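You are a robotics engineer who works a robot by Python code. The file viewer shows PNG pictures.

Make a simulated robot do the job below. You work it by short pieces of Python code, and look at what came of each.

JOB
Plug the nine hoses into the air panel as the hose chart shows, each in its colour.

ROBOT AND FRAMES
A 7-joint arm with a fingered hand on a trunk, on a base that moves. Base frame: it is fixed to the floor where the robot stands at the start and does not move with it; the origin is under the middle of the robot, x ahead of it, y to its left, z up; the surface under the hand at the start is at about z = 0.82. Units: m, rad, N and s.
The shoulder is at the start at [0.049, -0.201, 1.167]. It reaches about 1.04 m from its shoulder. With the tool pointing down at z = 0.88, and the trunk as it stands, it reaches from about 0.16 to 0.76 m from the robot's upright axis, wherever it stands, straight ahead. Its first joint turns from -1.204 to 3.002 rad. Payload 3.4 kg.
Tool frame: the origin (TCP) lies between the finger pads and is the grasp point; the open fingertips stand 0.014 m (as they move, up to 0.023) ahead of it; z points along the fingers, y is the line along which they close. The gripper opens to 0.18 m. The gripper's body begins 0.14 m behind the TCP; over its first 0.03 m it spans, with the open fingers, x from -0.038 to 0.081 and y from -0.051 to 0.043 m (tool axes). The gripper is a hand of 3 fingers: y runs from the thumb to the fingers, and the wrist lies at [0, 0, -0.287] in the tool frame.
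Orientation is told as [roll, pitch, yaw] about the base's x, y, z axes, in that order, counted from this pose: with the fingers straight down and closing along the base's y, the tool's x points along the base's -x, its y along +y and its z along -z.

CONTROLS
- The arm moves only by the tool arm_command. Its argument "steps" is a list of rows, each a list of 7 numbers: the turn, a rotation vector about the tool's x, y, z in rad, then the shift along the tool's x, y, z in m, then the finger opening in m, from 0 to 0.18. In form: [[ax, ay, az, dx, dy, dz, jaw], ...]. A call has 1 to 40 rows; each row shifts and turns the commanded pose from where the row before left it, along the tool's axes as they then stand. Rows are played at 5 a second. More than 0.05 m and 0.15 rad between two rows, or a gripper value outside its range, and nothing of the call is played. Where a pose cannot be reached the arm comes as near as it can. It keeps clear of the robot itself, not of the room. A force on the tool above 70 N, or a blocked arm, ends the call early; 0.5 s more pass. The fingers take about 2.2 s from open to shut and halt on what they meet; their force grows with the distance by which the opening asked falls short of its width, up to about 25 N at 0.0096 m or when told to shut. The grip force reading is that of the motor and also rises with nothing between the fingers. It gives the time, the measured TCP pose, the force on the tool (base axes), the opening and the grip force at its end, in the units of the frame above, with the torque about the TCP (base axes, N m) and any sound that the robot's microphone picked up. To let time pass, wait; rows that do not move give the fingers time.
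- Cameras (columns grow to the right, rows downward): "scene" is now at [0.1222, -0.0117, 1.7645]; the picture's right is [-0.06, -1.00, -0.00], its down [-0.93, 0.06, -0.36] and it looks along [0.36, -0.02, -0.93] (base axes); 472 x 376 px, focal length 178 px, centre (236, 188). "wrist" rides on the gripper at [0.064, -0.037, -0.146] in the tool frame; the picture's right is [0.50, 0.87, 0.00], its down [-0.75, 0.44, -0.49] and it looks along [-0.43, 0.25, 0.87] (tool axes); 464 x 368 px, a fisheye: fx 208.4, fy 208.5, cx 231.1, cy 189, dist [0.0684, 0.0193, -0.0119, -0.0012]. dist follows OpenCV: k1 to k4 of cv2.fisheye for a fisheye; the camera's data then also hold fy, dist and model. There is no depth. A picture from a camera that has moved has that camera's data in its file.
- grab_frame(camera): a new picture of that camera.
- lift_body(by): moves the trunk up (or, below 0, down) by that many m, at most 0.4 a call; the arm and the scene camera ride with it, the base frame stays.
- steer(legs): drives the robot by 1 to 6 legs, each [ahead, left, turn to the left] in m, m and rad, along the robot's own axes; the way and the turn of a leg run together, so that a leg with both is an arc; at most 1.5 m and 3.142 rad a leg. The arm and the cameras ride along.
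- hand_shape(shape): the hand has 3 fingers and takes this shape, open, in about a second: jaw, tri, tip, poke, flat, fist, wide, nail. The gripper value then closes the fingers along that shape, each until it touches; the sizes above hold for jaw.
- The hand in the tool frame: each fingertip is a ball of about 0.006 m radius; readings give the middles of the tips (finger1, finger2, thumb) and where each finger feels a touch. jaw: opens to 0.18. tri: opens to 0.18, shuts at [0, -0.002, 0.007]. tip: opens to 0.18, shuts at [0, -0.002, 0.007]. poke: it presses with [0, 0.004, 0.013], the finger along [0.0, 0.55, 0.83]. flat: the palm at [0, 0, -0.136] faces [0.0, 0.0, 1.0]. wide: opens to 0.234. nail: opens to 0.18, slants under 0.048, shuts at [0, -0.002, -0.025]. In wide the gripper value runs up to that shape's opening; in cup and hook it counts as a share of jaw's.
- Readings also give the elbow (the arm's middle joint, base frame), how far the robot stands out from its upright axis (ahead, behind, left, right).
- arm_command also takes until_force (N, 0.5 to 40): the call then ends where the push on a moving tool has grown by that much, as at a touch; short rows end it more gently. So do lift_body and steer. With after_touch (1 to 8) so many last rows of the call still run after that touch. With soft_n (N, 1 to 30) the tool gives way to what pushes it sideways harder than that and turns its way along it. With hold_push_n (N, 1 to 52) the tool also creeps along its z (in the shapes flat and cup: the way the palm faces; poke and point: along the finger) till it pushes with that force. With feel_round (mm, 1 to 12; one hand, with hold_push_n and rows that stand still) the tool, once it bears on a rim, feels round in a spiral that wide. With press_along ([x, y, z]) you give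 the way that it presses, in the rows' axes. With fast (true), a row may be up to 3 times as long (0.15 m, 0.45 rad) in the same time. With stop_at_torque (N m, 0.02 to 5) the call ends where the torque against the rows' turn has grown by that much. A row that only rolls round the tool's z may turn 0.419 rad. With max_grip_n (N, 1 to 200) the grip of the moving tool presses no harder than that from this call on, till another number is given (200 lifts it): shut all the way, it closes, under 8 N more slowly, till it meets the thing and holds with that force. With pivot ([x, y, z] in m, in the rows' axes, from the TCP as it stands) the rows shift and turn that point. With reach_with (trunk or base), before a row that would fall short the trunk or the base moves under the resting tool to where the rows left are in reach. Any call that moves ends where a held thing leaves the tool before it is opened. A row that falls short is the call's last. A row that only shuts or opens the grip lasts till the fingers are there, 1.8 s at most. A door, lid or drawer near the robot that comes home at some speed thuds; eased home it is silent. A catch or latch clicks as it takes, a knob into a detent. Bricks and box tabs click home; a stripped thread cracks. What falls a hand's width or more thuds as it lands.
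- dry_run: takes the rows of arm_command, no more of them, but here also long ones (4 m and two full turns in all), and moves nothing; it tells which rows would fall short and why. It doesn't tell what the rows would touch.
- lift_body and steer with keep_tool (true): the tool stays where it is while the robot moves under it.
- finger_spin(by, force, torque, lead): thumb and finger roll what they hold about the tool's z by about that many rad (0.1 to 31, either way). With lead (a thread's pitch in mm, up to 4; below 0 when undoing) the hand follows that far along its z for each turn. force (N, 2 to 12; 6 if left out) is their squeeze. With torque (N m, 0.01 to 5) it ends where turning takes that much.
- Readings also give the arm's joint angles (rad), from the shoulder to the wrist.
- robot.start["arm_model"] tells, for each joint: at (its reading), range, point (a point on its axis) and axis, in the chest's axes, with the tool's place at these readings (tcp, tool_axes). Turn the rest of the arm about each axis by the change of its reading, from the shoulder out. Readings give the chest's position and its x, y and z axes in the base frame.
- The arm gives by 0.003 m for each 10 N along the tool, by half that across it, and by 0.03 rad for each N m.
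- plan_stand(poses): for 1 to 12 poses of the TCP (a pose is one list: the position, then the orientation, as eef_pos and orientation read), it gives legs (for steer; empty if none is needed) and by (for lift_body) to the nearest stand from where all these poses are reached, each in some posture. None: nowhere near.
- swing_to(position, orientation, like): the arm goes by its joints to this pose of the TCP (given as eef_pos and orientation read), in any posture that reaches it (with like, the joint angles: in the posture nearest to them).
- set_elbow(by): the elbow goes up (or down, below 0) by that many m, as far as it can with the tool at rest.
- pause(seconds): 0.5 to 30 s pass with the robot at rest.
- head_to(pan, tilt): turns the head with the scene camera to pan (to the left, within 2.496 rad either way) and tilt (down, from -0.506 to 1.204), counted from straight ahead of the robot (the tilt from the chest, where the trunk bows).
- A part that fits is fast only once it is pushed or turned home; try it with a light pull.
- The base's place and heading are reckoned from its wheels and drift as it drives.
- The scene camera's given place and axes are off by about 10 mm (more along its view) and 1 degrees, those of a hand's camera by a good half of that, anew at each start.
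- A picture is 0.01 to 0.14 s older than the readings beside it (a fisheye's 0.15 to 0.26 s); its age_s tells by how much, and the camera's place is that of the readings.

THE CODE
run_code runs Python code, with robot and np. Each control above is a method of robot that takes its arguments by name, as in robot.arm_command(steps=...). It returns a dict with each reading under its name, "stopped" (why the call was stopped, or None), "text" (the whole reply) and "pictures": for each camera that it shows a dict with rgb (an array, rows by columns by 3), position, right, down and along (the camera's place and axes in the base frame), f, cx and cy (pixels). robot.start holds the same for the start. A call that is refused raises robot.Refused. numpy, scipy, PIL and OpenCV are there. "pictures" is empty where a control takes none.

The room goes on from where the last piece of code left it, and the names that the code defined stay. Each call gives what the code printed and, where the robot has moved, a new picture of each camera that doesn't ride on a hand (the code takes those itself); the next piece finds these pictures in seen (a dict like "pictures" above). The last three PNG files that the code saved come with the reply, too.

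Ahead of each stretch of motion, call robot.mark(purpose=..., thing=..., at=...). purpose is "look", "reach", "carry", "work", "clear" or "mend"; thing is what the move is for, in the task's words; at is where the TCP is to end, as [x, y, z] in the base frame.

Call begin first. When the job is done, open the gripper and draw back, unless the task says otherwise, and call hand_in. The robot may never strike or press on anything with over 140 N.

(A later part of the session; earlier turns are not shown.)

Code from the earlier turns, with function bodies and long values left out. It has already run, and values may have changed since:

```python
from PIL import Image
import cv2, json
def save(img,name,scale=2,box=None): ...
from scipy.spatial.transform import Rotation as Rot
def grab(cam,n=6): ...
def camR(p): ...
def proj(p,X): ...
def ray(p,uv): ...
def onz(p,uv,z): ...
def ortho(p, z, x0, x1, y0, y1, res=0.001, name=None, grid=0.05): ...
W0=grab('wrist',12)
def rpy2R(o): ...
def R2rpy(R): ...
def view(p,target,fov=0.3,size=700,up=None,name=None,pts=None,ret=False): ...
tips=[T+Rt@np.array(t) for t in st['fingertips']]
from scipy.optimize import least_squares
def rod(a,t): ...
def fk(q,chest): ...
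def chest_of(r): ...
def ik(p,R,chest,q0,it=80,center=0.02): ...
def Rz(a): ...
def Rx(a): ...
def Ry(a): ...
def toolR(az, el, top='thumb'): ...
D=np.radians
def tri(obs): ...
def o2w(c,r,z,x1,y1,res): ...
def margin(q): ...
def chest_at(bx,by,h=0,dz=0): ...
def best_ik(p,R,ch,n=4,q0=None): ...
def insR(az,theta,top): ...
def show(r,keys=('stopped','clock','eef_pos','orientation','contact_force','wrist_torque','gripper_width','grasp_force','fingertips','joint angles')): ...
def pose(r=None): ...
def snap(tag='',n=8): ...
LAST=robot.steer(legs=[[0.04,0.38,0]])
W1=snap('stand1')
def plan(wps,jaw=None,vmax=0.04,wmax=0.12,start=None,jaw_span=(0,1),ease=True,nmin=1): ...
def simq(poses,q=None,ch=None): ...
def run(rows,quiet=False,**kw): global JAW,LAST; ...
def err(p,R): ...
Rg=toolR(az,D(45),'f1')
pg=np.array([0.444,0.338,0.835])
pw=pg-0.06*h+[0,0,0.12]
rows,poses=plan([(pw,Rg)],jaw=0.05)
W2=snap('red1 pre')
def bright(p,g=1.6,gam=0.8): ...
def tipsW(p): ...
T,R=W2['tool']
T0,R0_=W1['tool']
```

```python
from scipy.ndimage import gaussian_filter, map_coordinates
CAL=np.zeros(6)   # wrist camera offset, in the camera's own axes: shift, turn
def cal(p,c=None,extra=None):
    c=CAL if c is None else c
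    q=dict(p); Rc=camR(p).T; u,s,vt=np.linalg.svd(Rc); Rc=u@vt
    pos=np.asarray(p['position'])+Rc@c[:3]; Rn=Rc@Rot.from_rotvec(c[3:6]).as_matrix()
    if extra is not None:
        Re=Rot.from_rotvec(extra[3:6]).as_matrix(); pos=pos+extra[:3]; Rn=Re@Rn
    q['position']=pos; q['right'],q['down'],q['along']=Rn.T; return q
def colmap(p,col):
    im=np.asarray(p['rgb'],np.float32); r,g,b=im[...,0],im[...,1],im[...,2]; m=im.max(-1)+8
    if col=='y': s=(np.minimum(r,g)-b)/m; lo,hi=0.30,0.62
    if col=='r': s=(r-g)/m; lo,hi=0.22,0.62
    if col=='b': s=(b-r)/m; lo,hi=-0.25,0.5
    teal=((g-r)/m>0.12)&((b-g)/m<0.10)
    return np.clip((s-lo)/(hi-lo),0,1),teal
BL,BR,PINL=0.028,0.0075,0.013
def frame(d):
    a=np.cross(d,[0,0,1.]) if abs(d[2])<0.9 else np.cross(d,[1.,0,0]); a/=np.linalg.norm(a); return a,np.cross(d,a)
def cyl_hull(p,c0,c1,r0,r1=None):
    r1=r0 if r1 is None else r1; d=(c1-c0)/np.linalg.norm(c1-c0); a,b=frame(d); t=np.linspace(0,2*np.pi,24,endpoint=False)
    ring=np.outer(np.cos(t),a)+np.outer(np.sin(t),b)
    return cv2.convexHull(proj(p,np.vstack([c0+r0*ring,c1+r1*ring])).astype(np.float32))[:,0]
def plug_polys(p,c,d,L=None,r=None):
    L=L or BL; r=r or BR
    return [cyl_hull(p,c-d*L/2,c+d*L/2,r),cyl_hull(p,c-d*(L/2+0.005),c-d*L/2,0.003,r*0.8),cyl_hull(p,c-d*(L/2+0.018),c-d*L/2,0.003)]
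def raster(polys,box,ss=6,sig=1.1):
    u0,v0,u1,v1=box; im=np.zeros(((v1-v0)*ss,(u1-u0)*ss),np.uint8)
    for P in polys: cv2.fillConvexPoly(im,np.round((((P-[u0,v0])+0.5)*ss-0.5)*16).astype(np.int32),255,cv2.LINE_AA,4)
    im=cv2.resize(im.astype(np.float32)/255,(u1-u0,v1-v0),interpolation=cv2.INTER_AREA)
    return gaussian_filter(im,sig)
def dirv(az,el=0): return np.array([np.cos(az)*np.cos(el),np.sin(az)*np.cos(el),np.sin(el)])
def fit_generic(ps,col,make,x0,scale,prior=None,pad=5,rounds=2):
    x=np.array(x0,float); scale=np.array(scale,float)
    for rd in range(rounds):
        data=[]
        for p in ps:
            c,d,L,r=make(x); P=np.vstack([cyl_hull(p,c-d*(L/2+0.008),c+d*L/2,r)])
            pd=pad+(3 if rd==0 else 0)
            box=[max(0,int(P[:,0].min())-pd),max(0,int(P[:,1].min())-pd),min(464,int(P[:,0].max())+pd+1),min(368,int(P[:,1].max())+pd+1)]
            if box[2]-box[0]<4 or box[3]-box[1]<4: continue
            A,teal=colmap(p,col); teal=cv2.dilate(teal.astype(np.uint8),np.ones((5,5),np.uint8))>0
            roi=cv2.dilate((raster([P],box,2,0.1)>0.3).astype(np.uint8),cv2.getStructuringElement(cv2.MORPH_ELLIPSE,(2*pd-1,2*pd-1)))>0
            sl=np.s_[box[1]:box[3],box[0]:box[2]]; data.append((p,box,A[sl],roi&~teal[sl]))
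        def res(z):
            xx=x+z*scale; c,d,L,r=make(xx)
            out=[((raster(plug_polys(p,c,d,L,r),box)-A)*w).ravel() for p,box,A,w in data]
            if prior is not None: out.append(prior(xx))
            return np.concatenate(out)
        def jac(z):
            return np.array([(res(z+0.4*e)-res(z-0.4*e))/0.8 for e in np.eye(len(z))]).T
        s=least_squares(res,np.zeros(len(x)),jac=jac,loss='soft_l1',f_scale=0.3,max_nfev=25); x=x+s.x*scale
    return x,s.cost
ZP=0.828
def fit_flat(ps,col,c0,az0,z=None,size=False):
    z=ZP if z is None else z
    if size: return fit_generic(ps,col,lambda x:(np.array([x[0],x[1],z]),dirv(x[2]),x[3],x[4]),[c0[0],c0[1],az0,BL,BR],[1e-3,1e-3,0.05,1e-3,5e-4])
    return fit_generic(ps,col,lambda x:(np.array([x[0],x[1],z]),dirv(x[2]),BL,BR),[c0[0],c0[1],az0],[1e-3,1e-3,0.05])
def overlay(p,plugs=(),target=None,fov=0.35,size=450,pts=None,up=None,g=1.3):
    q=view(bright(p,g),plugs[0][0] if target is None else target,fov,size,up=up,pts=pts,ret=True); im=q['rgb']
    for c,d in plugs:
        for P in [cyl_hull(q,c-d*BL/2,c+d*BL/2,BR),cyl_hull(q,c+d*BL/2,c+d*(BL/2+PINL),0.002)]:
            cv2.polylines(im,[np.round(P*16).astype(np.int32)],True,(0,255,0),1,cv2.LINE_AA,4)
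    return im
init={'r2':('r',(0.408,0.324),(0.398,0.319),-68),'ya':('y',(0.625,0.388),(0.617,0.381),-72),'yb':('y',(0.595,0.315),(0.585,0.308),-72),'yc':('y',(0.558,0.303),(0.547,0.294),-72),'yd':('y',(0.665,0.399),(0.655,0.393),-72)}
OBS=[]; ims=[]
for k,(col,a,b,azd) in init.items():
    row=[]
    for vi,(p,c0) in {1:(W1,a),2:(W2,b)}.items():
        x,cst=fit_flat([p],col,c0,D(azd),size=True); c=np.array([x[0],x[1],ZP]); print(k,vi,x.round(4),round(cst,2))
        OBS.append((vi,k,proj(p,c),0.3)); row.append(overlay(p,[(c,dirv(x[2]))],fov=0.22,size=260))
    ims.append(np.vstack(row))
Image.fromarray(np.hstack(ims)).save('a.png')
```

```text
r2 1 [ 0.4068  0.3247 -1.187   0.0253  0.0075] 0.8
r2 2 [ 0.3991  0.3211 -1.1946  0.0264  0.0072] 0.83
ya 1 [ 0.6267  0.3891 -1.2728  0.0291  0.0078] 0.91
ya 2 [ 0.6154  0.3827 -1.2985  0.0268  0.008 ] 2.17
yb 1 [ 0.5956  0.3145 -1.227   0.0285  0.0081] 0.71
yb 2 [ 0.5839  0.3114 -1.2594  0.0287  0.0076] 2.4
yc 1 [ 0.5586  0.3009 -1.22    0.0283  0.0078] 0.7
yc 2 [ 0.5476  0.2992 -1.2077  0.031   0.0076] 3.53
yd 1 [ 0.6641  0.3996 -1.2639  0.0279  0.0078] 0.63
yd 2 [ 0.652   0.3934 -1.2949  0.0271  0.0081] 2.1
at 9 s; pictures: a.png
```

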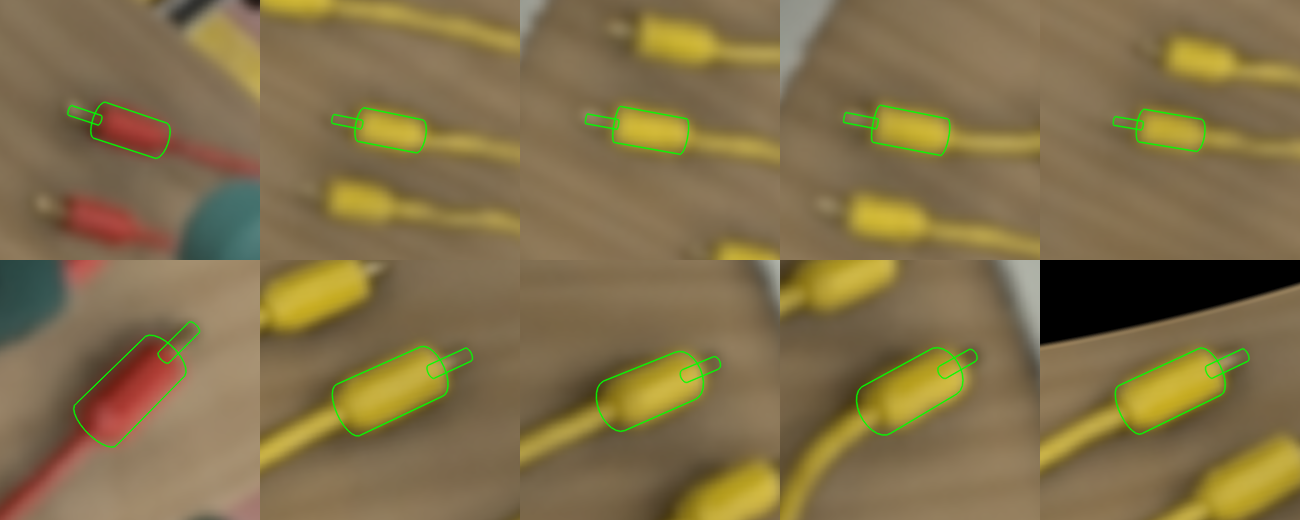

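```python
VW={0:W0,1:W1,2:W2}; STAND={0:0,1:1,2:1}
def addo(vi,d,sig,z=0.885,x1=0.8,y1=0.27,res=0.0004):
    for k,(c,r) in d.items(): OBS.append((vi,k,proj(VW[vi],o2w(c,r,z,x1,y1,res)),sig))
addo(1,{'P':(358,215),'4A':(308,377),'4B':(431,370),'3A':(319,541),'3B':(440,533),'2A':(329,704),'2B':(450,695),'1A':(341,867),'1B':(461,859),'LR':(705,515),'SR':(715,678),'PR':(725,842),'CF':(985,330),'LF':(994,495),'SF':(1004,659),'PF':(1015,823),'sFL':(88,250),'sNL':(135,972)},0.3)
addo(0,{'4A':(340,365),'4B':(460,358),'3A':(352,534),'3B':(470,526),'2A':(361,696),'2B':(480,689),'1B':(490,853),'REG':(714,180),'CR':(720,346),'LR':(733,509),'SR':(743,673),'PR':(752,836),'CF':(1010,326),'LF':(1021,491),'SF':(1031,654),'PF':(1041,818),'sFL':(224,253),'sFR':(1208,192)},0.4)
addo(2,{'4A':(287,416),'4B':(405,409),'3A':(297,574),'3B':(413,570),'2A':(306,732),'1A':(317,889)},0.5)
# fingertip observations: (view, point in base frame, pixel, sigma)
def hand_pose(p):
    # the hand's pose from the camera's given pose (constant mount)
    Rc=camR(p).T; u,s,vt=np.linalg.svd(Rc); Rc=u@vt; R=Rc@CM; return np.asarray(p['position'])-R@CT,R
CM=np.mean([camR(p)@p['tool'][1] for p in (W0,W1,W2)],0); u,s,vt=np.linalg.svd(CM); CM=u@vt
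CT=np.array([0.0638,-0.0372,-0.1445])
def vpix(p,q,uv): return proj(p,np.asarray(q['position'])+ray(q,uv)*0.2)
q=view(W2,W2['tool'][0],0.8,1000,ret=True); q0=view(W0,tips[1],0.5,450,ret=True)
def tipT(i,r,z=0.0072): a=D([30,150,270][i]); return np.array([r*np.cos(a),r*np.sin(a),z])
TOB=[(2,tipT(1,0.031),vpix(W2,q,(507,647)),0.7),(0,tipT(1,0.0957),vpix(W0,q0,(228,214)),0.7)]
def ba(verbose=True):
    global CAL,PTS,SOFF,ZG
    names=sorted({o[1] for o in OBS}); 
    grp=lambda k:'v' if k[0] in '1234' else 'c' if k in('LR','SR','PR','CR','LF','SF','PF','CF') else 's' if k[0]=='s' else k if k in('P','REG') else 'p'
    gs=sorted({grp(k) for k in names}); z0={'v':0.87,'c':0.87,'s':0.825,'P':0.875,'REG':0.875,'p':0.828}
    vs=sorted({o[0] for o in OBS}); sts=sorted({STAND[v] for v in vs}-{CUR})
    x0=np.r_[np.zeros(6),np.zeros(3*len(sts)),[z0[g] for g in gs],np.zeros(6*len(vs))]
    P0=[]
    for k in names:
        o=[o for o in OBS if o[1]==k][-1]; P0+=list(onz(VW[o[0]],o[2],z0[grp(k)])[:2])
    n0=len(x0); x0=np.r_[x0,P0]
    def unpack(x):
        c=x[:6]; so={s:x[6+3*i:9+3*i] for i,s in enumerate(sts)}; so[CUR]=np.zeros(3); j=6+3*len(sts)
        zg=dict(zip(gs,x[j:j+len(gs)])); j+=len(gs); ve={v:x[j+6*i:j+6*i+6] for i,v in enumerate(vs)}
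        pts={k:np.r_[x[n0+2*i:n0+2*i+2],zg[grp(k)]] for i,k in enumerate(names)}
        return c,so,zg,ve,pts
    def res(x,detail=False):
        c,so,zg,ve,pts=unpack(x); cams={v:cal(VW[v],c,ve[v]) for v in vs}; r=[]
        for v in vs:
            ob=[o for o in OBS if o[0]==v]; s=so[STAND[v]]
            X=np.array([pts[o[1]] for o in ob]); X=(X-[0.55,0,0])@Rz(s[2]).T+[0.55+s[0],s[1],0]
            e=(proj(cams[v],X)-np.array([o[2] for o in ob]))
            if detail: print('view',v,VW[v].get('tag'),'rms px',np.sqrt((e**2).mean()).round(2),'max',ob[np.abs(e).max(1).argmax()][1],np.abs(e).max().round(2),'adj',(ve[v]*1000).round(1))
            r+=list((e/np.array([o[3] for o in ob])[:,None]).ravel()); r+=list(ve[v][:3]/0.0005)+list(ve[v][3:]/0.0012)
        for v,t,uv,sg in TOB:
            T,R=hand_pose(VW[v]); e=proj(cal(VW[v],c),T+R@t)-uv; r+=list(e/sg)
            if detail: print(' tip',e.round(2))
        r+=list(c[:3]/0.004)+list(c[3:]/0.008)
        for s in sts: r+=list(so[s]/[0.01,0.01,0.01])
        for g in ('P','REG'):
            if g in zg: r.append((zg[g]-zg['v'])/0.01)
        for g,zv,sg in ZKNOWN: r.append((zg[g]-zv)/sg)
        return np.array(r)
    s=least_squares(res,x0,x_scale=0.001,loss='soft_l1',f_scale=2)
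    CAL,SOFF,ZG,ve,PTS=unpack(s.x)
    if verbose:
        res(s.x,True); sd=np.sqrt(np.diag(np.linalg.inv(s.jac.T@s.jac)))
        print('CAL mm/mrad',(CAL*1000).round(1),'+-',(sd[:6]*1000).round(1)); print('stands',{k:(v*1000).round(1) for k,v in SOFF.items()}); print({k:round(v,4) for k,v in ZG.items()},(sd[6+3*len(sts):][:len(gs)]*1000).round(1))
        print({k:tuple(v[:2].round(4).tolist()) for k,v in PTS.items()})
CUR=1; ZKNOWN=[]
ba()
```

```text
view 0 None rms px 0.16 max 4B 0.44 adj [-0.   0.   0.1  0.1 -0.1  0.1]
view 1 stand1 rms px 0.12 max yc 0.39 adj [ 0.1 -0.2 -0.4 -0.3 -0.  -0.7]
view 2 red1 pre rms px 0.16 max 3B 0.43 adj [-0.1  0.2  0.3 -0.3  0.2  0.5]
 tip [ 0.21 -0.32]
 tip [-0.1  0.5]
CAL mm/mrad [ -1.3   1.2 -11.    6.3   0.6   1.4] +- [1.  0.9 1.7 2.9 3.7 5.3]
stands {0: array([ 3.9, -0.9, -5.3]), 1: array([0., 0., 0.])}
{'P': np.float64(0.8823), 'REG': np.float64(0.8823), 'c': np.float64(0.8847), 'p': np.float64(0.8291), 's': np.float64(0.831), 'v': np.float64(0.8823)} [10.2 10.2  1.9  2.2  3.5  2. ]
{'1A': (0.4475, 0.1287), '1B': (0.4505, 0.0792), '2A': (0.5147, 0.1334), '2B': (0.5182, 0.0836), '3A': (0.5818, 0.1374), '3B': (0.5848, 0.0876), '4A': (0.6495, 0.1417), '4B': (0.6525, 0.0913), 'CF': (0.667, -0.1352), 'CR': (0.6579, -0.0161), 'LF': (0.5996, -0.1394), 'LR': (0.5916, -0.021), 'P': (0.7157, 0.1213), 'PF': (0.4652, -0.1483), 'PR': (0.4575, -0.0292), 'REG': (0.7273, -0.0123), 'SF': (0.5326, -0.1438), 'SR': (0.5247, -0.0251), 'r2': (0.4009, 0.3233), 'sFL': (0.7329, 0.2435), 'sFR': (0.7634, -0.2141), 'sNL': (0.3966, 0.2226), 'ya': (0.624, 0.3871), 'yb': (0.5921, 0.3128), 'yc': (0.5545, 0.2998), 'yd': (0.6619, 0.3981)}
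at 9 s; pictures: none, as the robot has not moved
```

```python
ZP=0.829
for ps in ([W1],[W2],[W1,W2]):
    x,c=fit_flat([cal(p) for p in ps],'r',(0.438,0.337),D(-68.5)); print(x.round(4),np.degrees(x[2]).round(1),round(c,2))
x,c=fit_flat([cal(W1)],'r',(0.438,0.337),D(-68.5)); R1=(np.array([x[0],x[1],ZP]),dirv(x[2]))
Image.fromarray(np.hstack([overlay(cal(p),[R1],fov=0.3) for p in (W1,W2)])).save('a.png')
def finger_pt(p,uv,i):
    T,R=hand_pose(p); q=cal(p); o=R.T@(q['position']-T); d=R.T@ray(q,np.array(uv)/2.5-0.3)
    a=D([30,150,270][i]); n=np.array([-np.sin(a),np.cos(a),0]); X=o-d*(o@n)/(d@n); return np.round([X@[np.cos(a),np.sin(a),0],X[2]],4)
for nm,uv in [('dist joint',(447,418)),('mid joint',(296,462)),('base',(330,880)),('pad centre',(478,392))]: print('W2 thumb',nm,finger_pt(W2,uv,2))
for nm,uv in [('dist joint',(742,400)),('mid joint',(866,466)),('base',(855,880)),('pad centre',(692,390))]: print('W2 f1',nm,finger_pt(W2,uv,0))
for nm,uv in [('dist joint',(300,350)),('mid joint',(238,450)),('base',(330,880))]: print('W1 thumb',nm,finger_pt(W1,uv,2))
```

```text
[ 0.4363  0.3395 -1.2088] -69.3 0.55
[ 0.4413  0.3396 -1.5588] -89.3 0.37
[ 0.4371  0.3388 -1.1795] -67.6 1.69
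W2 thumb dist joint [ 0.0443 -0.0223]
W2 thumb mid joint [ 0.067  -0.0696]
W2 thumb base [ 0.0339 -0.1373]
W2 thumb pad centre [0.0397 0.0046]
W2 f1 dist joint [ 0.0522 -0.0186]
W2 f1 mid joint [ 0.0648 -0.07  ]
W2 f1 base [ 0.0337 -0.138 ]
W2 f1 pad centre [0.041  0.0042]
W1 thumb dist joint [ 0.0894 -0.0252]
W1 thumb mid joint [ 0.0777 -0.0745]
W1 thumb base [ 0.0339 -0.1373]
at 9 s; pictures: a.png
```

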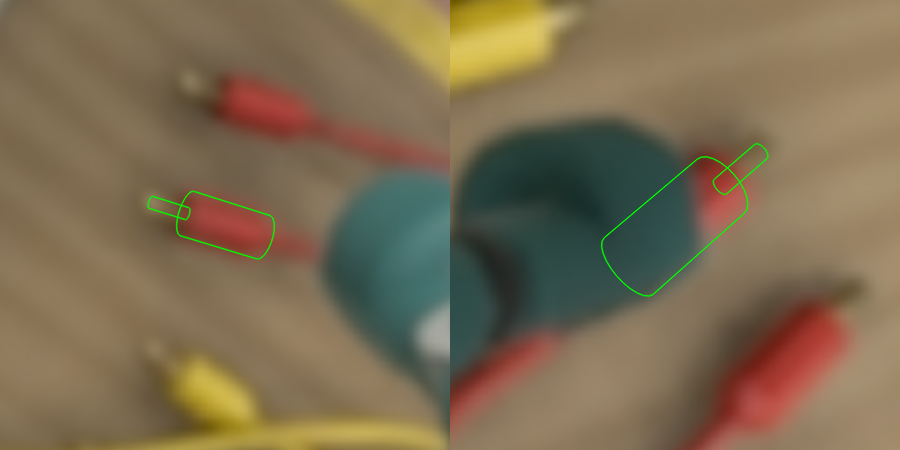

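```python
CMD=None
def hpose():
    # precise hand pose from the wrist camera's given place
    p=robot.grab_frame(camera='wrist')['pictures']['wrist']; return hand_pose(p)
EL=D(46); ZT=0.821
def grasp_pose(c,d,top='f1',el=None,back=0.008):
    az=np.arctan2(d[1],d[0]); R=toolR(az,el or EL,top); return c-dirv(az)*back+[0,0,0.009],R
pg,Rg=grasp_pose(*R1)
pre=pg+Rg@(CT*0.33)
print(hpose()[0],pose()[0],pw)
rows,poses=plan([(pre,Rg)],start=hpose(),vmax=0.03)
run(rows); W3=snap('red1 near'); print('hand-cmd',((hand_pose(W3)[0]-pre)*1000).round(1),np.degrees(Rot.from_matrix(hand_pose(W3)[1]@Rg.T).as_rotvec()).round(2),'read',err(pre,Rg))
x,c=fit_flat([cal(W3)],'r',R1[0],D(-68.5),size=True); print(x.round(4),np.degrees(x[2]).round(1),c)
R1b=(np.array([x[0],x[1],ZP]),dirv(x[2]))
Image.fromarray(overlay(cal(W3),[R1b],fov=0.6,size=900)).save('a.png')
save(bright(W3,1.3)['rgb'],'w.png',2.5)
```

```text
[0.42017755 0.3929346  0.95449375] [0.4199 0.3948 0.9564] [0.42200993 0.39382505 0.955     ]
clock: 10.4
eef_pos: [0.4445, 0.3792, 0.8812]
orientation: [0.449, 0.648, 2.608]
contact_force: [0.2, 0.3, 0.4]
wrist_torque: [-0.02, -0.02, 0.03]
gripper_width: 0.0504
grasp_force: 0.0
fingertips: [[0.0264, 0.0154, 0.0075], [-0.0271, 0.0155, 0.0071], [0.0002, -0.031, 0.0065]]
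joint angles: [2.101, -0.234, -2.133, 1.689, -1.33, 1.663, 0.826]
joints allow a turn about the tool's z of: [2.269, -3.84]
hand-cmd [1.  2.  0.2] [-0.05 -0.15 -0.19] read (array([-0.1,  1.9,  0.5]), array([-0.04, -0.14, -0.04]))
[ 0.4414  0.3423 -1.1921  0.026   0.0073] -68.3 2.02586523771286
at 10 s; pictures: scene, a.png, w.png
```

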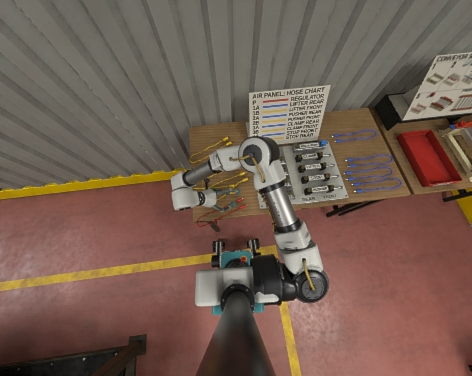

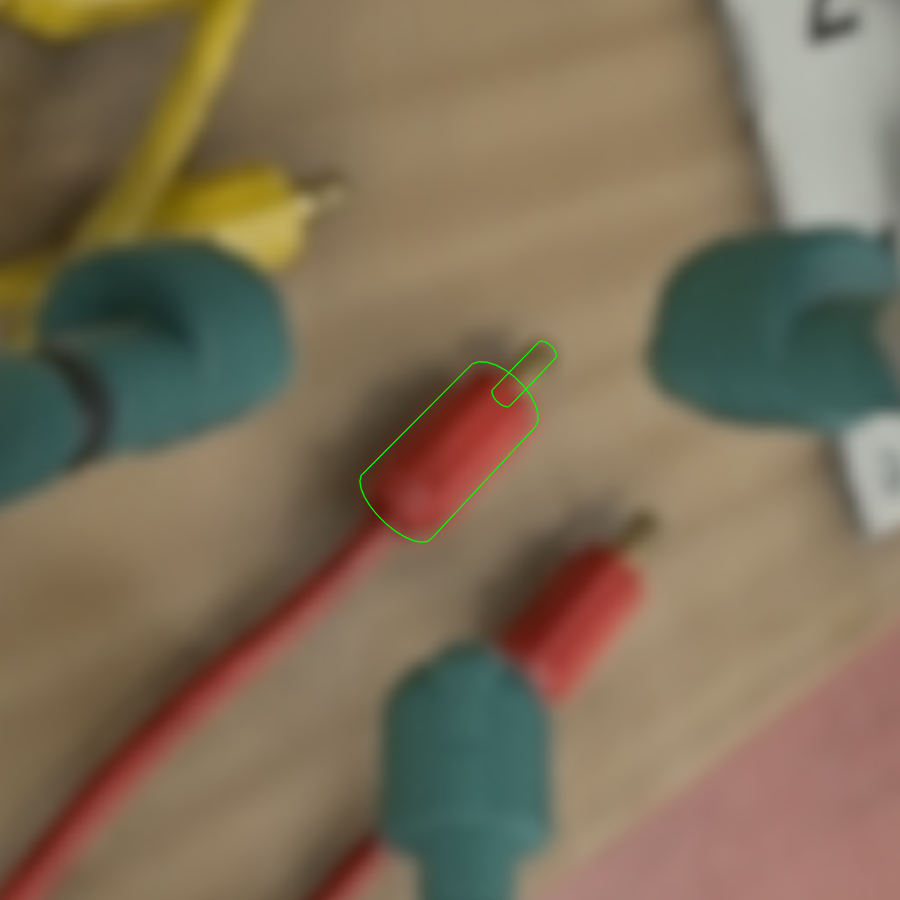

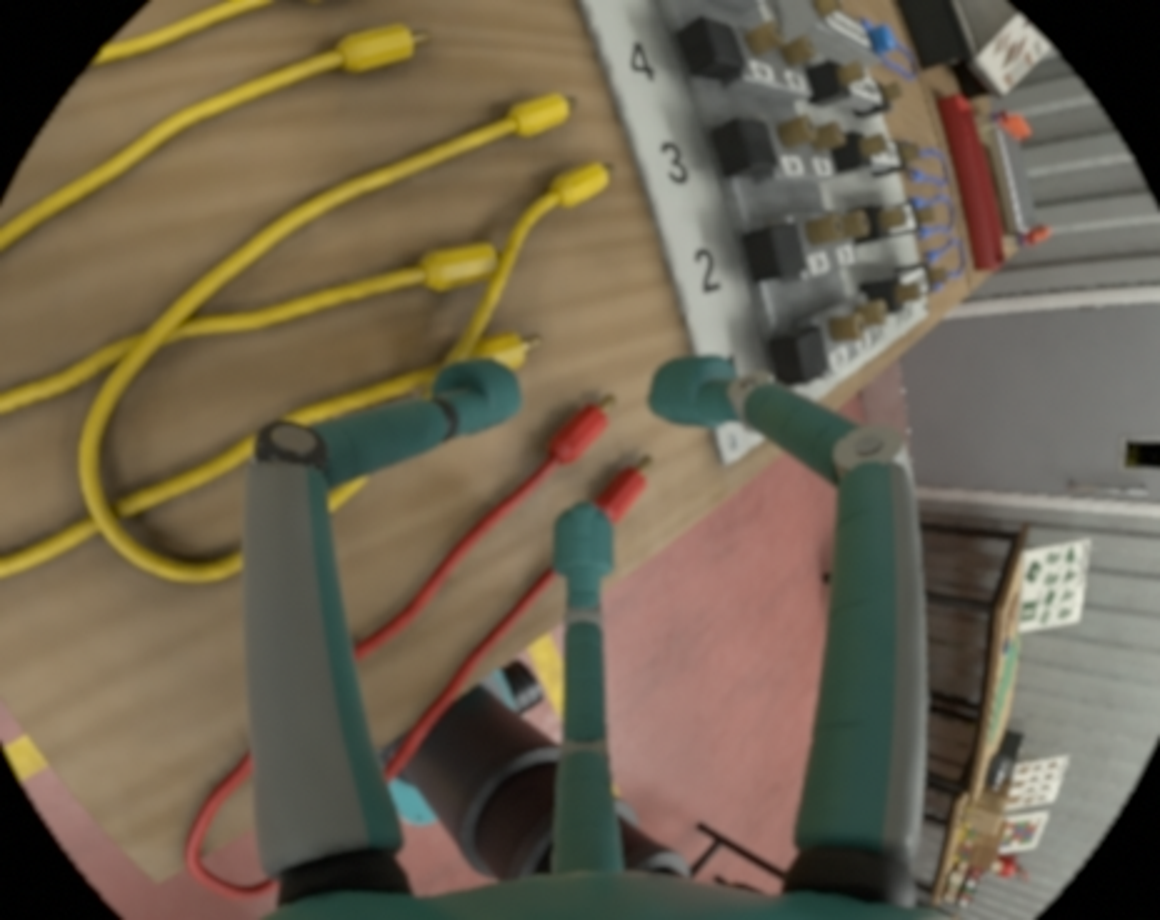

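```python
def fuse(p):
    if 'raw' not in p: p['raw']={k:np.array(p[k]) for k in('position','right','down','along')}
    T1,R1_=hand_pose(p['raw']); T2,R2_=p['tool']
    T=(T1+T2)/2; R=Rot.from_matrix([R1_,R2_]).mean().as_matrix()
    p['hand']=(T,R); p['position']=T+R@CT; p['right'],p['down'],p['along']=(R@CM.T).T; return p
CT=np.mean([p['tool'][1].T@(np.array(p['position'])-p['tool'][0]) for p in (W0,W1,W2,W3)],0); print(CT)
CT=np.array([0.0638,-0.0372,-0.1440])
for p in (W0,W1,W2,W3): fuse(p)
VW[3]=W3; STAND[3]=1
BL,BR=0.027,0.0076
def add_plug(vi,k,col,c0,az0,sig=0.35):
    p=cal(VW[vi]); x,cst=fit_flat([p],col,c0,az0); c=np.array([x[0],x[1],ZP]); OBS.append((vi,k,proj(p,c),sig)); print(vi,k,x.round(4),round(cst,2)); return c,dirv(x[2])
ims=[]
for k in ['ya','yb','yc']: ims.append(overlay(cal(W3),[add_plug(3,k,'y',PTS[k],D(-71))],fov=0.25,size=300))
ims.append(overlay(cal(W3),[add_plug(3,'r1','r',R1b[0],D(-68.5))],fov=0.25,size=300)); add_plug(1,'r1','r',R1b[0],D(-68.5))
Image.fromarray(np.hstack(ims)).save('a.png')
ba()
ortho(bright(cal(W3),1.3),0.831,0.36,0.70,0.18,0.30,0.0004,'b.png');
ortho(bright(cal(W1),1.3),0.831,0.36,0.70,0.18,0.30,0.0004,'c.png');
```

```text
[ 0.06386776 -0.03753757 -0.14365254]
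3 ya [ 0.6233  0.3895 -1.2884] 4.75
3 yb [ 0.5916  0.3172 -1.2527] 2.29
3 yc [ 0.555   0.3041 -1.2175] 3.49
3 r1 [ 0.4408  0.3422 -1.1905] 2.9
1 r1 [ 0.4365  0.3399 -1.2111] 0.4
view 0 None rms px 0.18 max 4B 0.47 adj [-0.  -0.   0.2  0.2 -0.1  0.1]
view 1 stand1 rms px 0.17 max r1 0.59 adj [ 0.2 -0.3 -0.6 -0.4 -0.2 -0.8]
view 2 red1 pre rms px 0.14 max 3B 0.45 adj [ 0.1  0.5 -0.3  0.7  0.1  0.8]
view 3 red1 near rms px 0.19 max r1 0.32 adj [-0.3 -0.2  0.8 -0.8  0.1 -0.3]
 tip [ 0.47 -0.4 ]
 tip [0.17 0.19]
CAL mm/mrad [ -0.7   1.2 -12.4   4.9  -3.5   0.1] +- [1.  0.9 1.6 2.9 3.5 5.2]
stands {0: array([ 4.1,  1.6, -4.2]), 1: array([0., 0., 0.])}
{'P': np.float64(0.8798), 'REG': np.float64(0.8798), 'c': np.float64(0.8831), 'p': np.float64(0.8258), 's': np.float64(0.8278), 'v': np.float64(0.8798)} [10.2 10.2  1.8  1.9  3.4  1.8]
{'1A': (0.4481, 0.1279), '1B': (0.4512, 0.0779), '2A': (0.516, 0.1325), '2B': (0.5195, 0.0823), '3A': (0.5838, 0.1365), '3B': (0.5868, 0.0863), '4A': (0.6523, 0.1408), '4B': (0.6553, 0.0899), 'CF': (0.6694, -0.1387), 'CR': (0.6601, -0.0185), 'LF': (0.6013, -0.1428), 'LR': (0.5933, -0.0233), 'P': (0.7194, 0.12), 'PF': (0.4657, -0.1514), 'PR': (0.4581, -0.0313), 'REG': (0.731, -0.0142), 'SF': (0.5336, -0.147), 'SR': (0.5258, -0.0274), 'r1': (0.4392, 0.3396), 'r2': (0.4009, 0.3238), 'sFL': (0.737, 0.2434), 'sFR': (0.7679, -0.2184), 'sNL': (0.3972, 0.2225), 'ya': (0.6269, 0.3882), 'yb': (0.5944, 0.3136), 'yc': (0.5565, 0.3004), 'yd': (0.6655, 0.3997)}
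at 10 s; pictures: a.png, b.png, c.png
```

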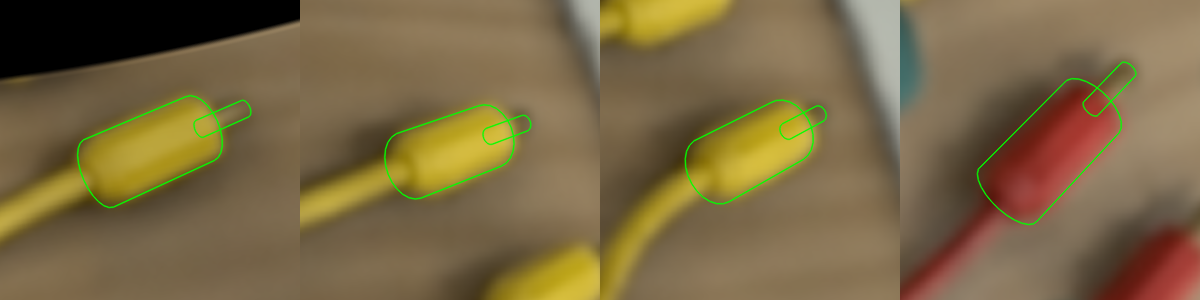

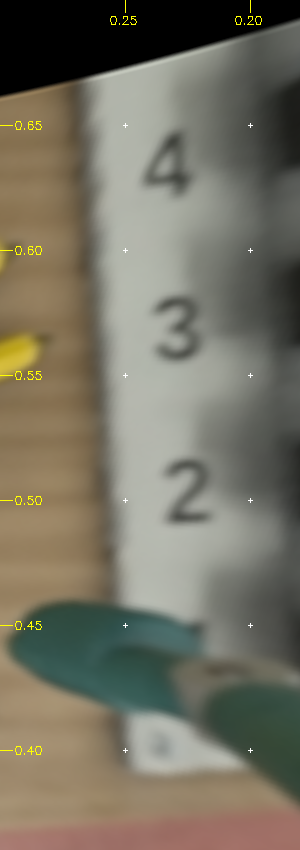

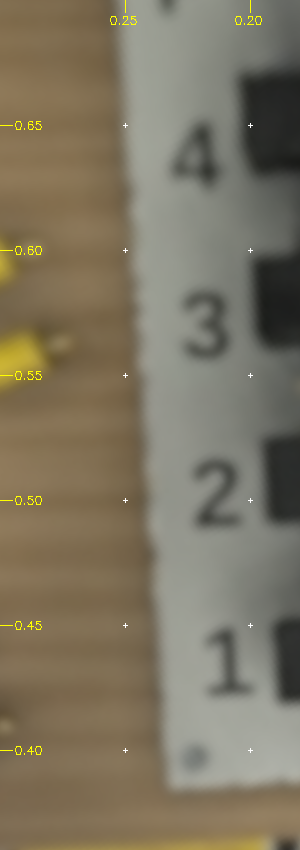

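```python
def addc(vi,d,sig,z,x1,y1,res,c=None):
    q=cal(VW[vi],c)
    for k,(cc,r) in d.items(): OBS.append((vi,k,proj(q,o2w(cc,r,z,x1,y1,res)),sig))
addc(3,{'sNL':(161,745),'s2':(187,492),'s3':(177,329),'s4':(168,165)},0.5,0.831,0.70,0.30,0.0004)
addc(1,{'s2':(217,494),'s3':(207,326),'s4':(197,156)},0.5,0.831,0.70,0.30,0.0004)
ba()
ZP=ZG['p']
x,c=fit_flat([cal(W3)],'r',R1b[0],D(-68.5),size=True); print(x.round(4),np.degrees(x[2]).round(1),c)
```

```text
view 0 None rms px 0.21 max sFL 0.47 adj [-0.  -0.   0.2  0.   0.   0.1]
view 1 stand1 rms px 0.15 max r1 0.47 adj [ 0.2 -0.3 -0.6 -0.3 -0.3 -0.9]
view 2 red1 pre rms px 0.15 max 3B 0.47 adj [ 0.2  0.4 -0.4  0.8  0.   0.8]
view 3 red1 near rms px 0.17 max sNL 0.39 adj [-0.4 -0.1  0.9 -0.9  0.3 -0.4]
 tip [ 0.58 -0.44]
 tip [0.16 0.16]
CAL mm/mrad [ -0.9   1.2 -12.3   4.9  -3.4  -1.9] +- [1.  0.9 1.6 2.8 3.5 4.8]
stands {0: array([ 3.3,  2.4, -3.3]), 1: array([0., 0., 0.])}
{'P': np.float64(0.8789), 'REG': np.float64(0.8789), 'c': np.float64(0.8823), 'p': np.float64(0.825), 's': np.float64(0.8229), 'v': np.float64(0.8789)} [10.2 10.2  1.8  1.9  1.9  1.8]
{'1A': (0.4485, 0.1274), '1B': (0.4517, 0.0772), '2A': (0.5166, 0.1321), '2B': (0.5202, 0.0817), '3A': (0.5845, 0.1362), '3B': (0.5876, 0.0859), '4A': (0.6532, 0.1406), '4B': (0.6562, 0.0896), 'CF': (0.6708, -0.1395), 'CR': (0.6612, -0.0191), 'LF': (0.6025, -0.1437), 'LR': (0.5943, -0.0239), 'P': (0.7205, 0.12), 'PF': (0.4666, -0.1525), 'PR': (0.4587, -0.0322), 'REG': (0.7323, -0.0147), 'SF': (0.5346, -0.148), 'SR': (0.5266, -0.0281), 'r1': (0.4389, 0.3393), 'r2': (0.4008, 0.3235), 's2': (0.5038, 0.2133), 's3': (0.5721, 0.2175), 's4': (0.6409, 0.2215), 'sFL': (0.7402, 0.2449), 'sFR': (0.7726, -0.2193), 'sNL': (0.3971, 0.2228), 'ya': (0.6271, 0.3885), 'yb': (0.5946, 0.3136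), 'yc': (0.5568, 0.3003), 'yd': (0.6657, 0.4)}
[ 0.4401  0.34   -1.186   0.0267  0.0075] -68.0 1.8585935640335083
at 10 s; pictures: none, as the robot has not moved
```

```python
R1=(np.array([x[0],x[1],ZP]),dirv(x[2]))
pg,Rg=grasp_pose(*R1); 
p_touch=np.r_[pg[:2],ZP+0.0116]
rows,poses=plan([(p_touch+[0,0,0.02],Rg),(p_touch+[0,0,0.007],Rg)],jaw=0.032,start=W3['hand'],vmax=0.015)
run(rows,quiet=True)
dn=lambda R,d,j: [0,0,0,*[float(v) for v in R.T@np.array([0,0,-d])],j]
run([dn(Rg,0.002,0.032)]*6,until_force=3)
W4=snap('red1 down'); fuse(W4); print(W4['hand'][0].round(4),p_touch.round(4),[t.round(4) for t in tipsW(W4)])
Image.fromarray(overlay(cal(W4),[R1],fov=0.6,size=900)).save('a.png')
```

```text
clock: 13.6
eef_pos: [0.436, 0.3481, 0.8407]
orientation: [0.446, 0.65, 2.626]
contact_force: [-0.6, 0.6, 2.1]
wrist_torque: [-0.05, -0.03, -0.03]
gripper_width: 0.0315
grasp_force: 0.1
fingertips: [[0.0189, 0.0116, 0.0063], [-0.019, 0.0116, 0.0065], [-0.0004, -0.0219, 0.0073]]
touch: [-, -, [-0.0041, -0.0236, 0.0143]]
joint angles: [2.039, -0.201, -2.183, 1.777, -1.417, 1.616, 0.895]
joints allow a turn about the tool's z of: [2.094, -3.84]
stopped in row 5: the force on the tool changed by as much as was asked; the commanded pose now lies on the row's line, as far along as the tool got
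[0.4362 0.348  0.8408] [0.4371 0.3475 0.8366] [array([0.4429, 0.329 , 0.8516]), array([0.4168, 0.3438, 0.8285]), array([0.4524, 0.3579, 0.8277])]
at 14 s; pictures: scene, a.png
```

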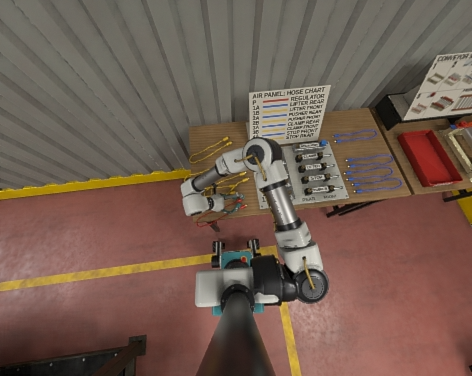

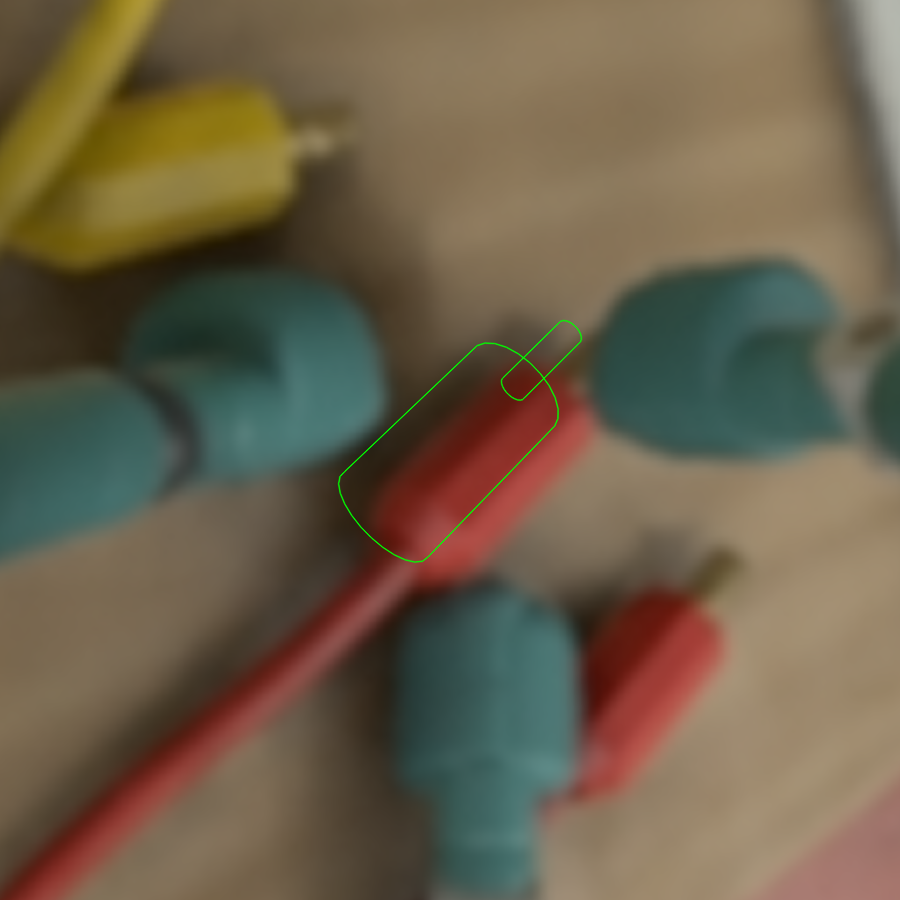

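```python
for z in (0.825,0.828):
  for nm,col,c0,a in [('r1','r',(0.436,0.338),-68),('r2','r',(0.401,0.3235),-68),('yb','y',PTS['yb'],-71),('yc','y',PTS['yc'],-70),('ye','y',(0.52,0.372),-88)]:
    print(z,nm,[fit_flat([cal(p)],col,c0,D(a),z=z)[0].round(4) for p in (W3,W4)])
save(bright(W4,1.3)['rgb'],'w.png',2.5)
view(bright(cal(W4),1.4),[0.5,0.37,0.828],0.5,900,name='b.png');
```

```text
0.825 r1 [array([ 0.4401,  0.3401, -1.1862]), array([ 0.4361,  0.3359, -1.1664])]
0.825 r2 [array([ 0.4032,  0.3257, -1.1952]), array([ 0.3986,  0.32  , -1.1711])]
0.825 yb [array([ 0.5943,  0.3152, -1.2548]), array([ 0.5954,  0.3089, -1.2677])]
0.825 yc [array([ 0.557 ,  0.3016, -1.2181]), array([ 0.5567,  0.2952, -1.2335])]
0.825 ye [array([ 0.524 ,  0.3714, -1.6049]), array([ 0.523 ,  0.3712, -1.5491])]
0.828 r1 [array([ 0.4407,  0.3423, -1.1863]), array([ 0.4367,  0.3382, -1.165 ])]
0.828 r2 [array([ 0.4042,  0.3284, -1.1959]), array([ 0.4   ,  0.3228, -1.1845])]
0.828 yb [array([ 0.5926,  0.3176, -1.2544]), array([ 0.5929,  0.3116, -1.2628])]
0.828 yc [array([ 0.5557,  0.3044, -1.2166]), array([ 0.555 ,  0.2982, -1.23  ])]
0.828 ye [array([ 0.5232,  0.3723, -1.6113]), array([ 0.522 ,  0.3727, -1.5552])]
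at 14 s; pictures: w.png, b.png
```

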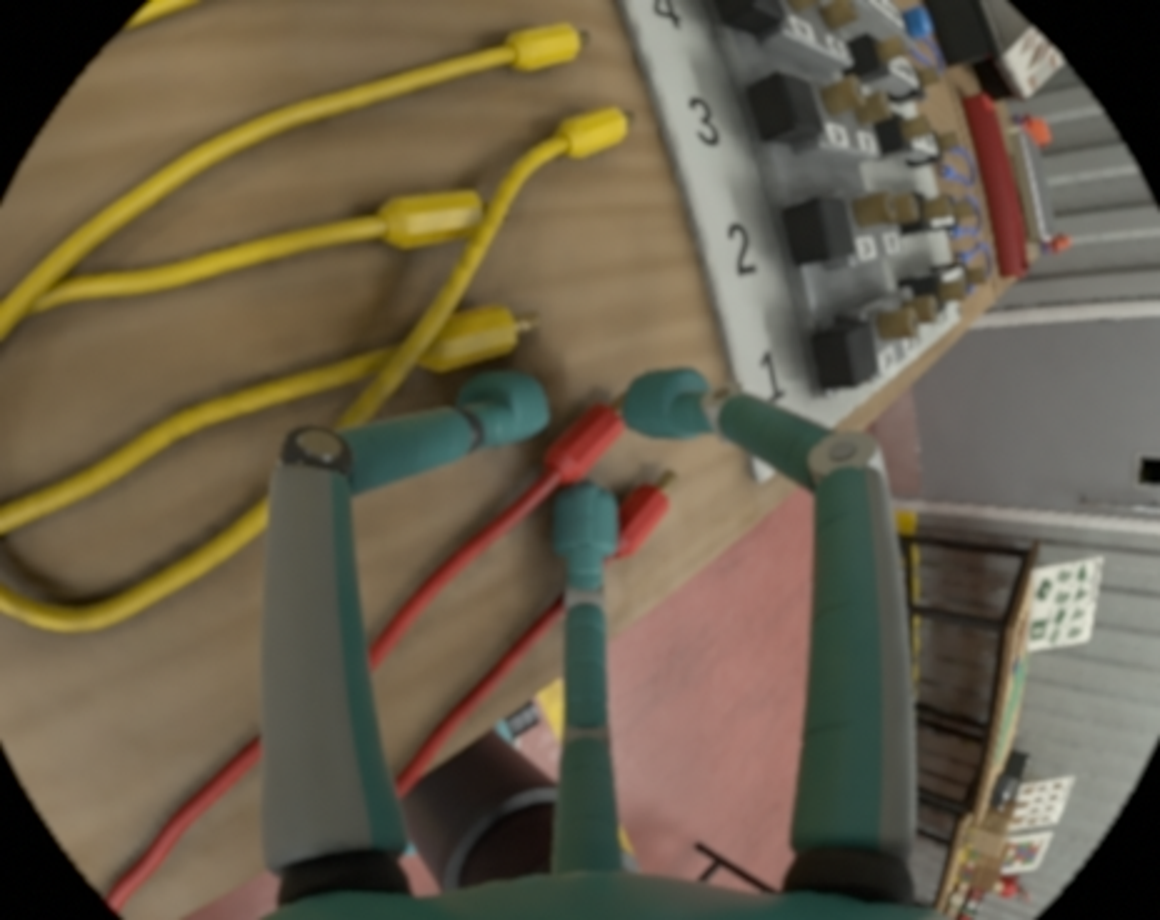

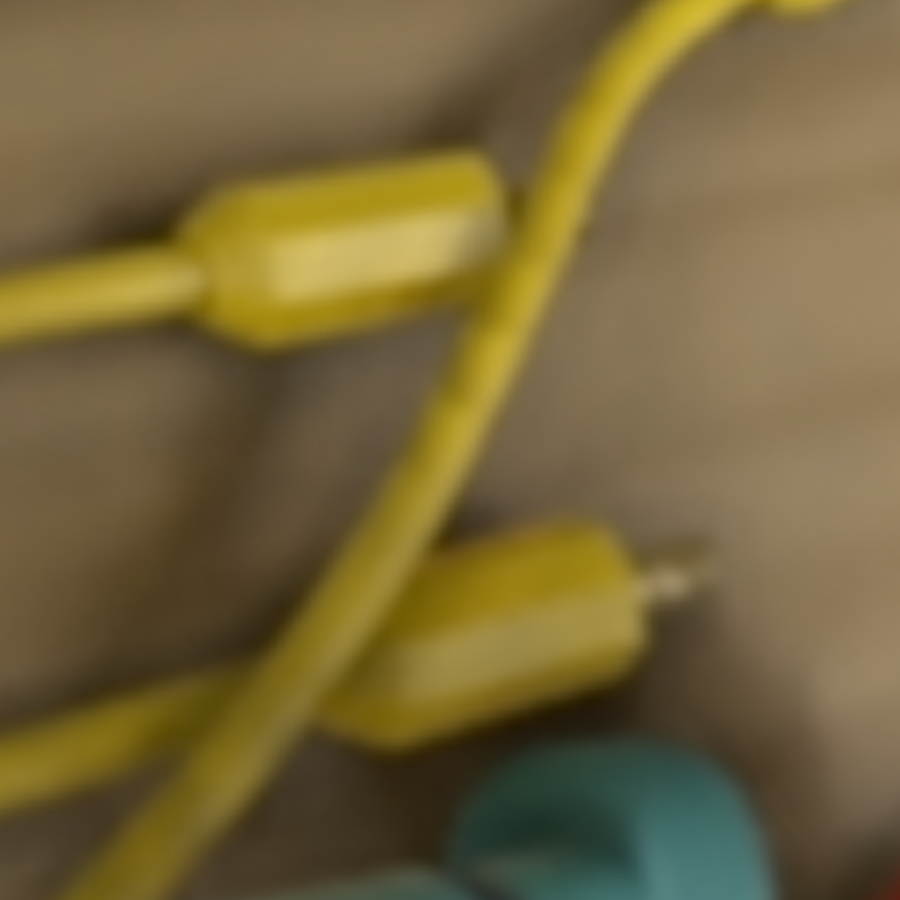

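```python
for p in (W0,W1,W2,W3,W4):
    T,R=p['tool']; print((R.T@(p['raw']['position']-T)*1000).round(1), np.degrees(Rot.from_matrix(hand_pose(p['raw'])[1].T@R).as_rotvec()).round(2),p['age_s'])
fr=[robot.grab_frame(camera='wrist') for i in range(4)]
for f in fr:
    p=f['pictures']['wrist']; print(p['position'],p['age_s'],f.get('taken'),np.abs(p['rgb'].astype(float)-W4['rgb']).mean().round(2), fit_flat([cal(p)],'r',(0.436,0.336),D(-68))[0].round(4))
print(fr[0]['text'])
print(fk(LAST['joint angles'],chest_of(LAST))[0].round(4),LAST['chest position'],LAST['robot x, y, heading'])
```

```text
[  62.9  -37.1 -144.7] [ 0.03 -0.11  0.03] 0.232
[  64.3  -37.9 -144.2] [-0.07  0.02  0.03] 0.254
[  63.8  -36.9 -141.7] [ 0.04  0.09 -0.07] 0.245
[  64.5  -38.3 -144. ] [ 0.09  0.04 -0.11] 0.235
[  64.7  -37.5 -143.8] [0.05 0.2  0.16] 0.258
[0.4683 0.44   0.9702] 0.258  2.02 [ 0.4362  0.3357 -1.1634]
[0.4683 0.44   0.9702] 0.258  2.57 [ 0.4362  0.3357 -1.167 ]
[0.4683 0.44   0.9702] 0.258  0.64 [ 0.4362  0.3357 -1.1658]
[0.4683 0.44   0.9702] 0.258  2.19 [ 0.4362  0.3357 -1.1664]
taken
[0.4345 0.3507 0.8427] [0.0709, 0.3727, 1.1655] [0.0363, 0.3746, 0.0]
at 14 s; pictures: none, as the robot has not moved
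```

```python
VW[4]=W4; STAND[4]=1
ZP=0.827
OBS=[o for o in OBS if o[0]!=3]
ims=[]
for k,col,c0 in [('yb','y',(0.594,0.311)),('yc','y',(0.556,0.297)),('r1','r',(0.4365,0.3375)),('r2','r',(0.3995,0.322))]:
    ims.append(overlay(cal(W4),[add_plug(4,k,col,c0,D(-69),0.35 if k!='r2' else 0.7)],fov=0.25,size=300))
Image.fromarray(np.hstack(ims)).save('a.png')
ortho(bright(cal(W4),1.3),0.823,0.36,0.70,0.18,0.30,0.0004,'b.png');
ortho(bright(cal(W1),1.3),0.823,0.36,0.70,0.18,0.30,0.0004,'c.png');
```

```text
4 yb [ 0.5938  0.3107 -1.2645] 4.4
4 yc [ 0.5556  0.2972 -1.2305] 5.8
4 r1 [ 0.4365  0.3374 -1.167 ] 6.48
4 r2 [ 0.3995  0.3219 -1.1808] 2.18
at 14 s; pictures: a.png, b.png, c.png
```

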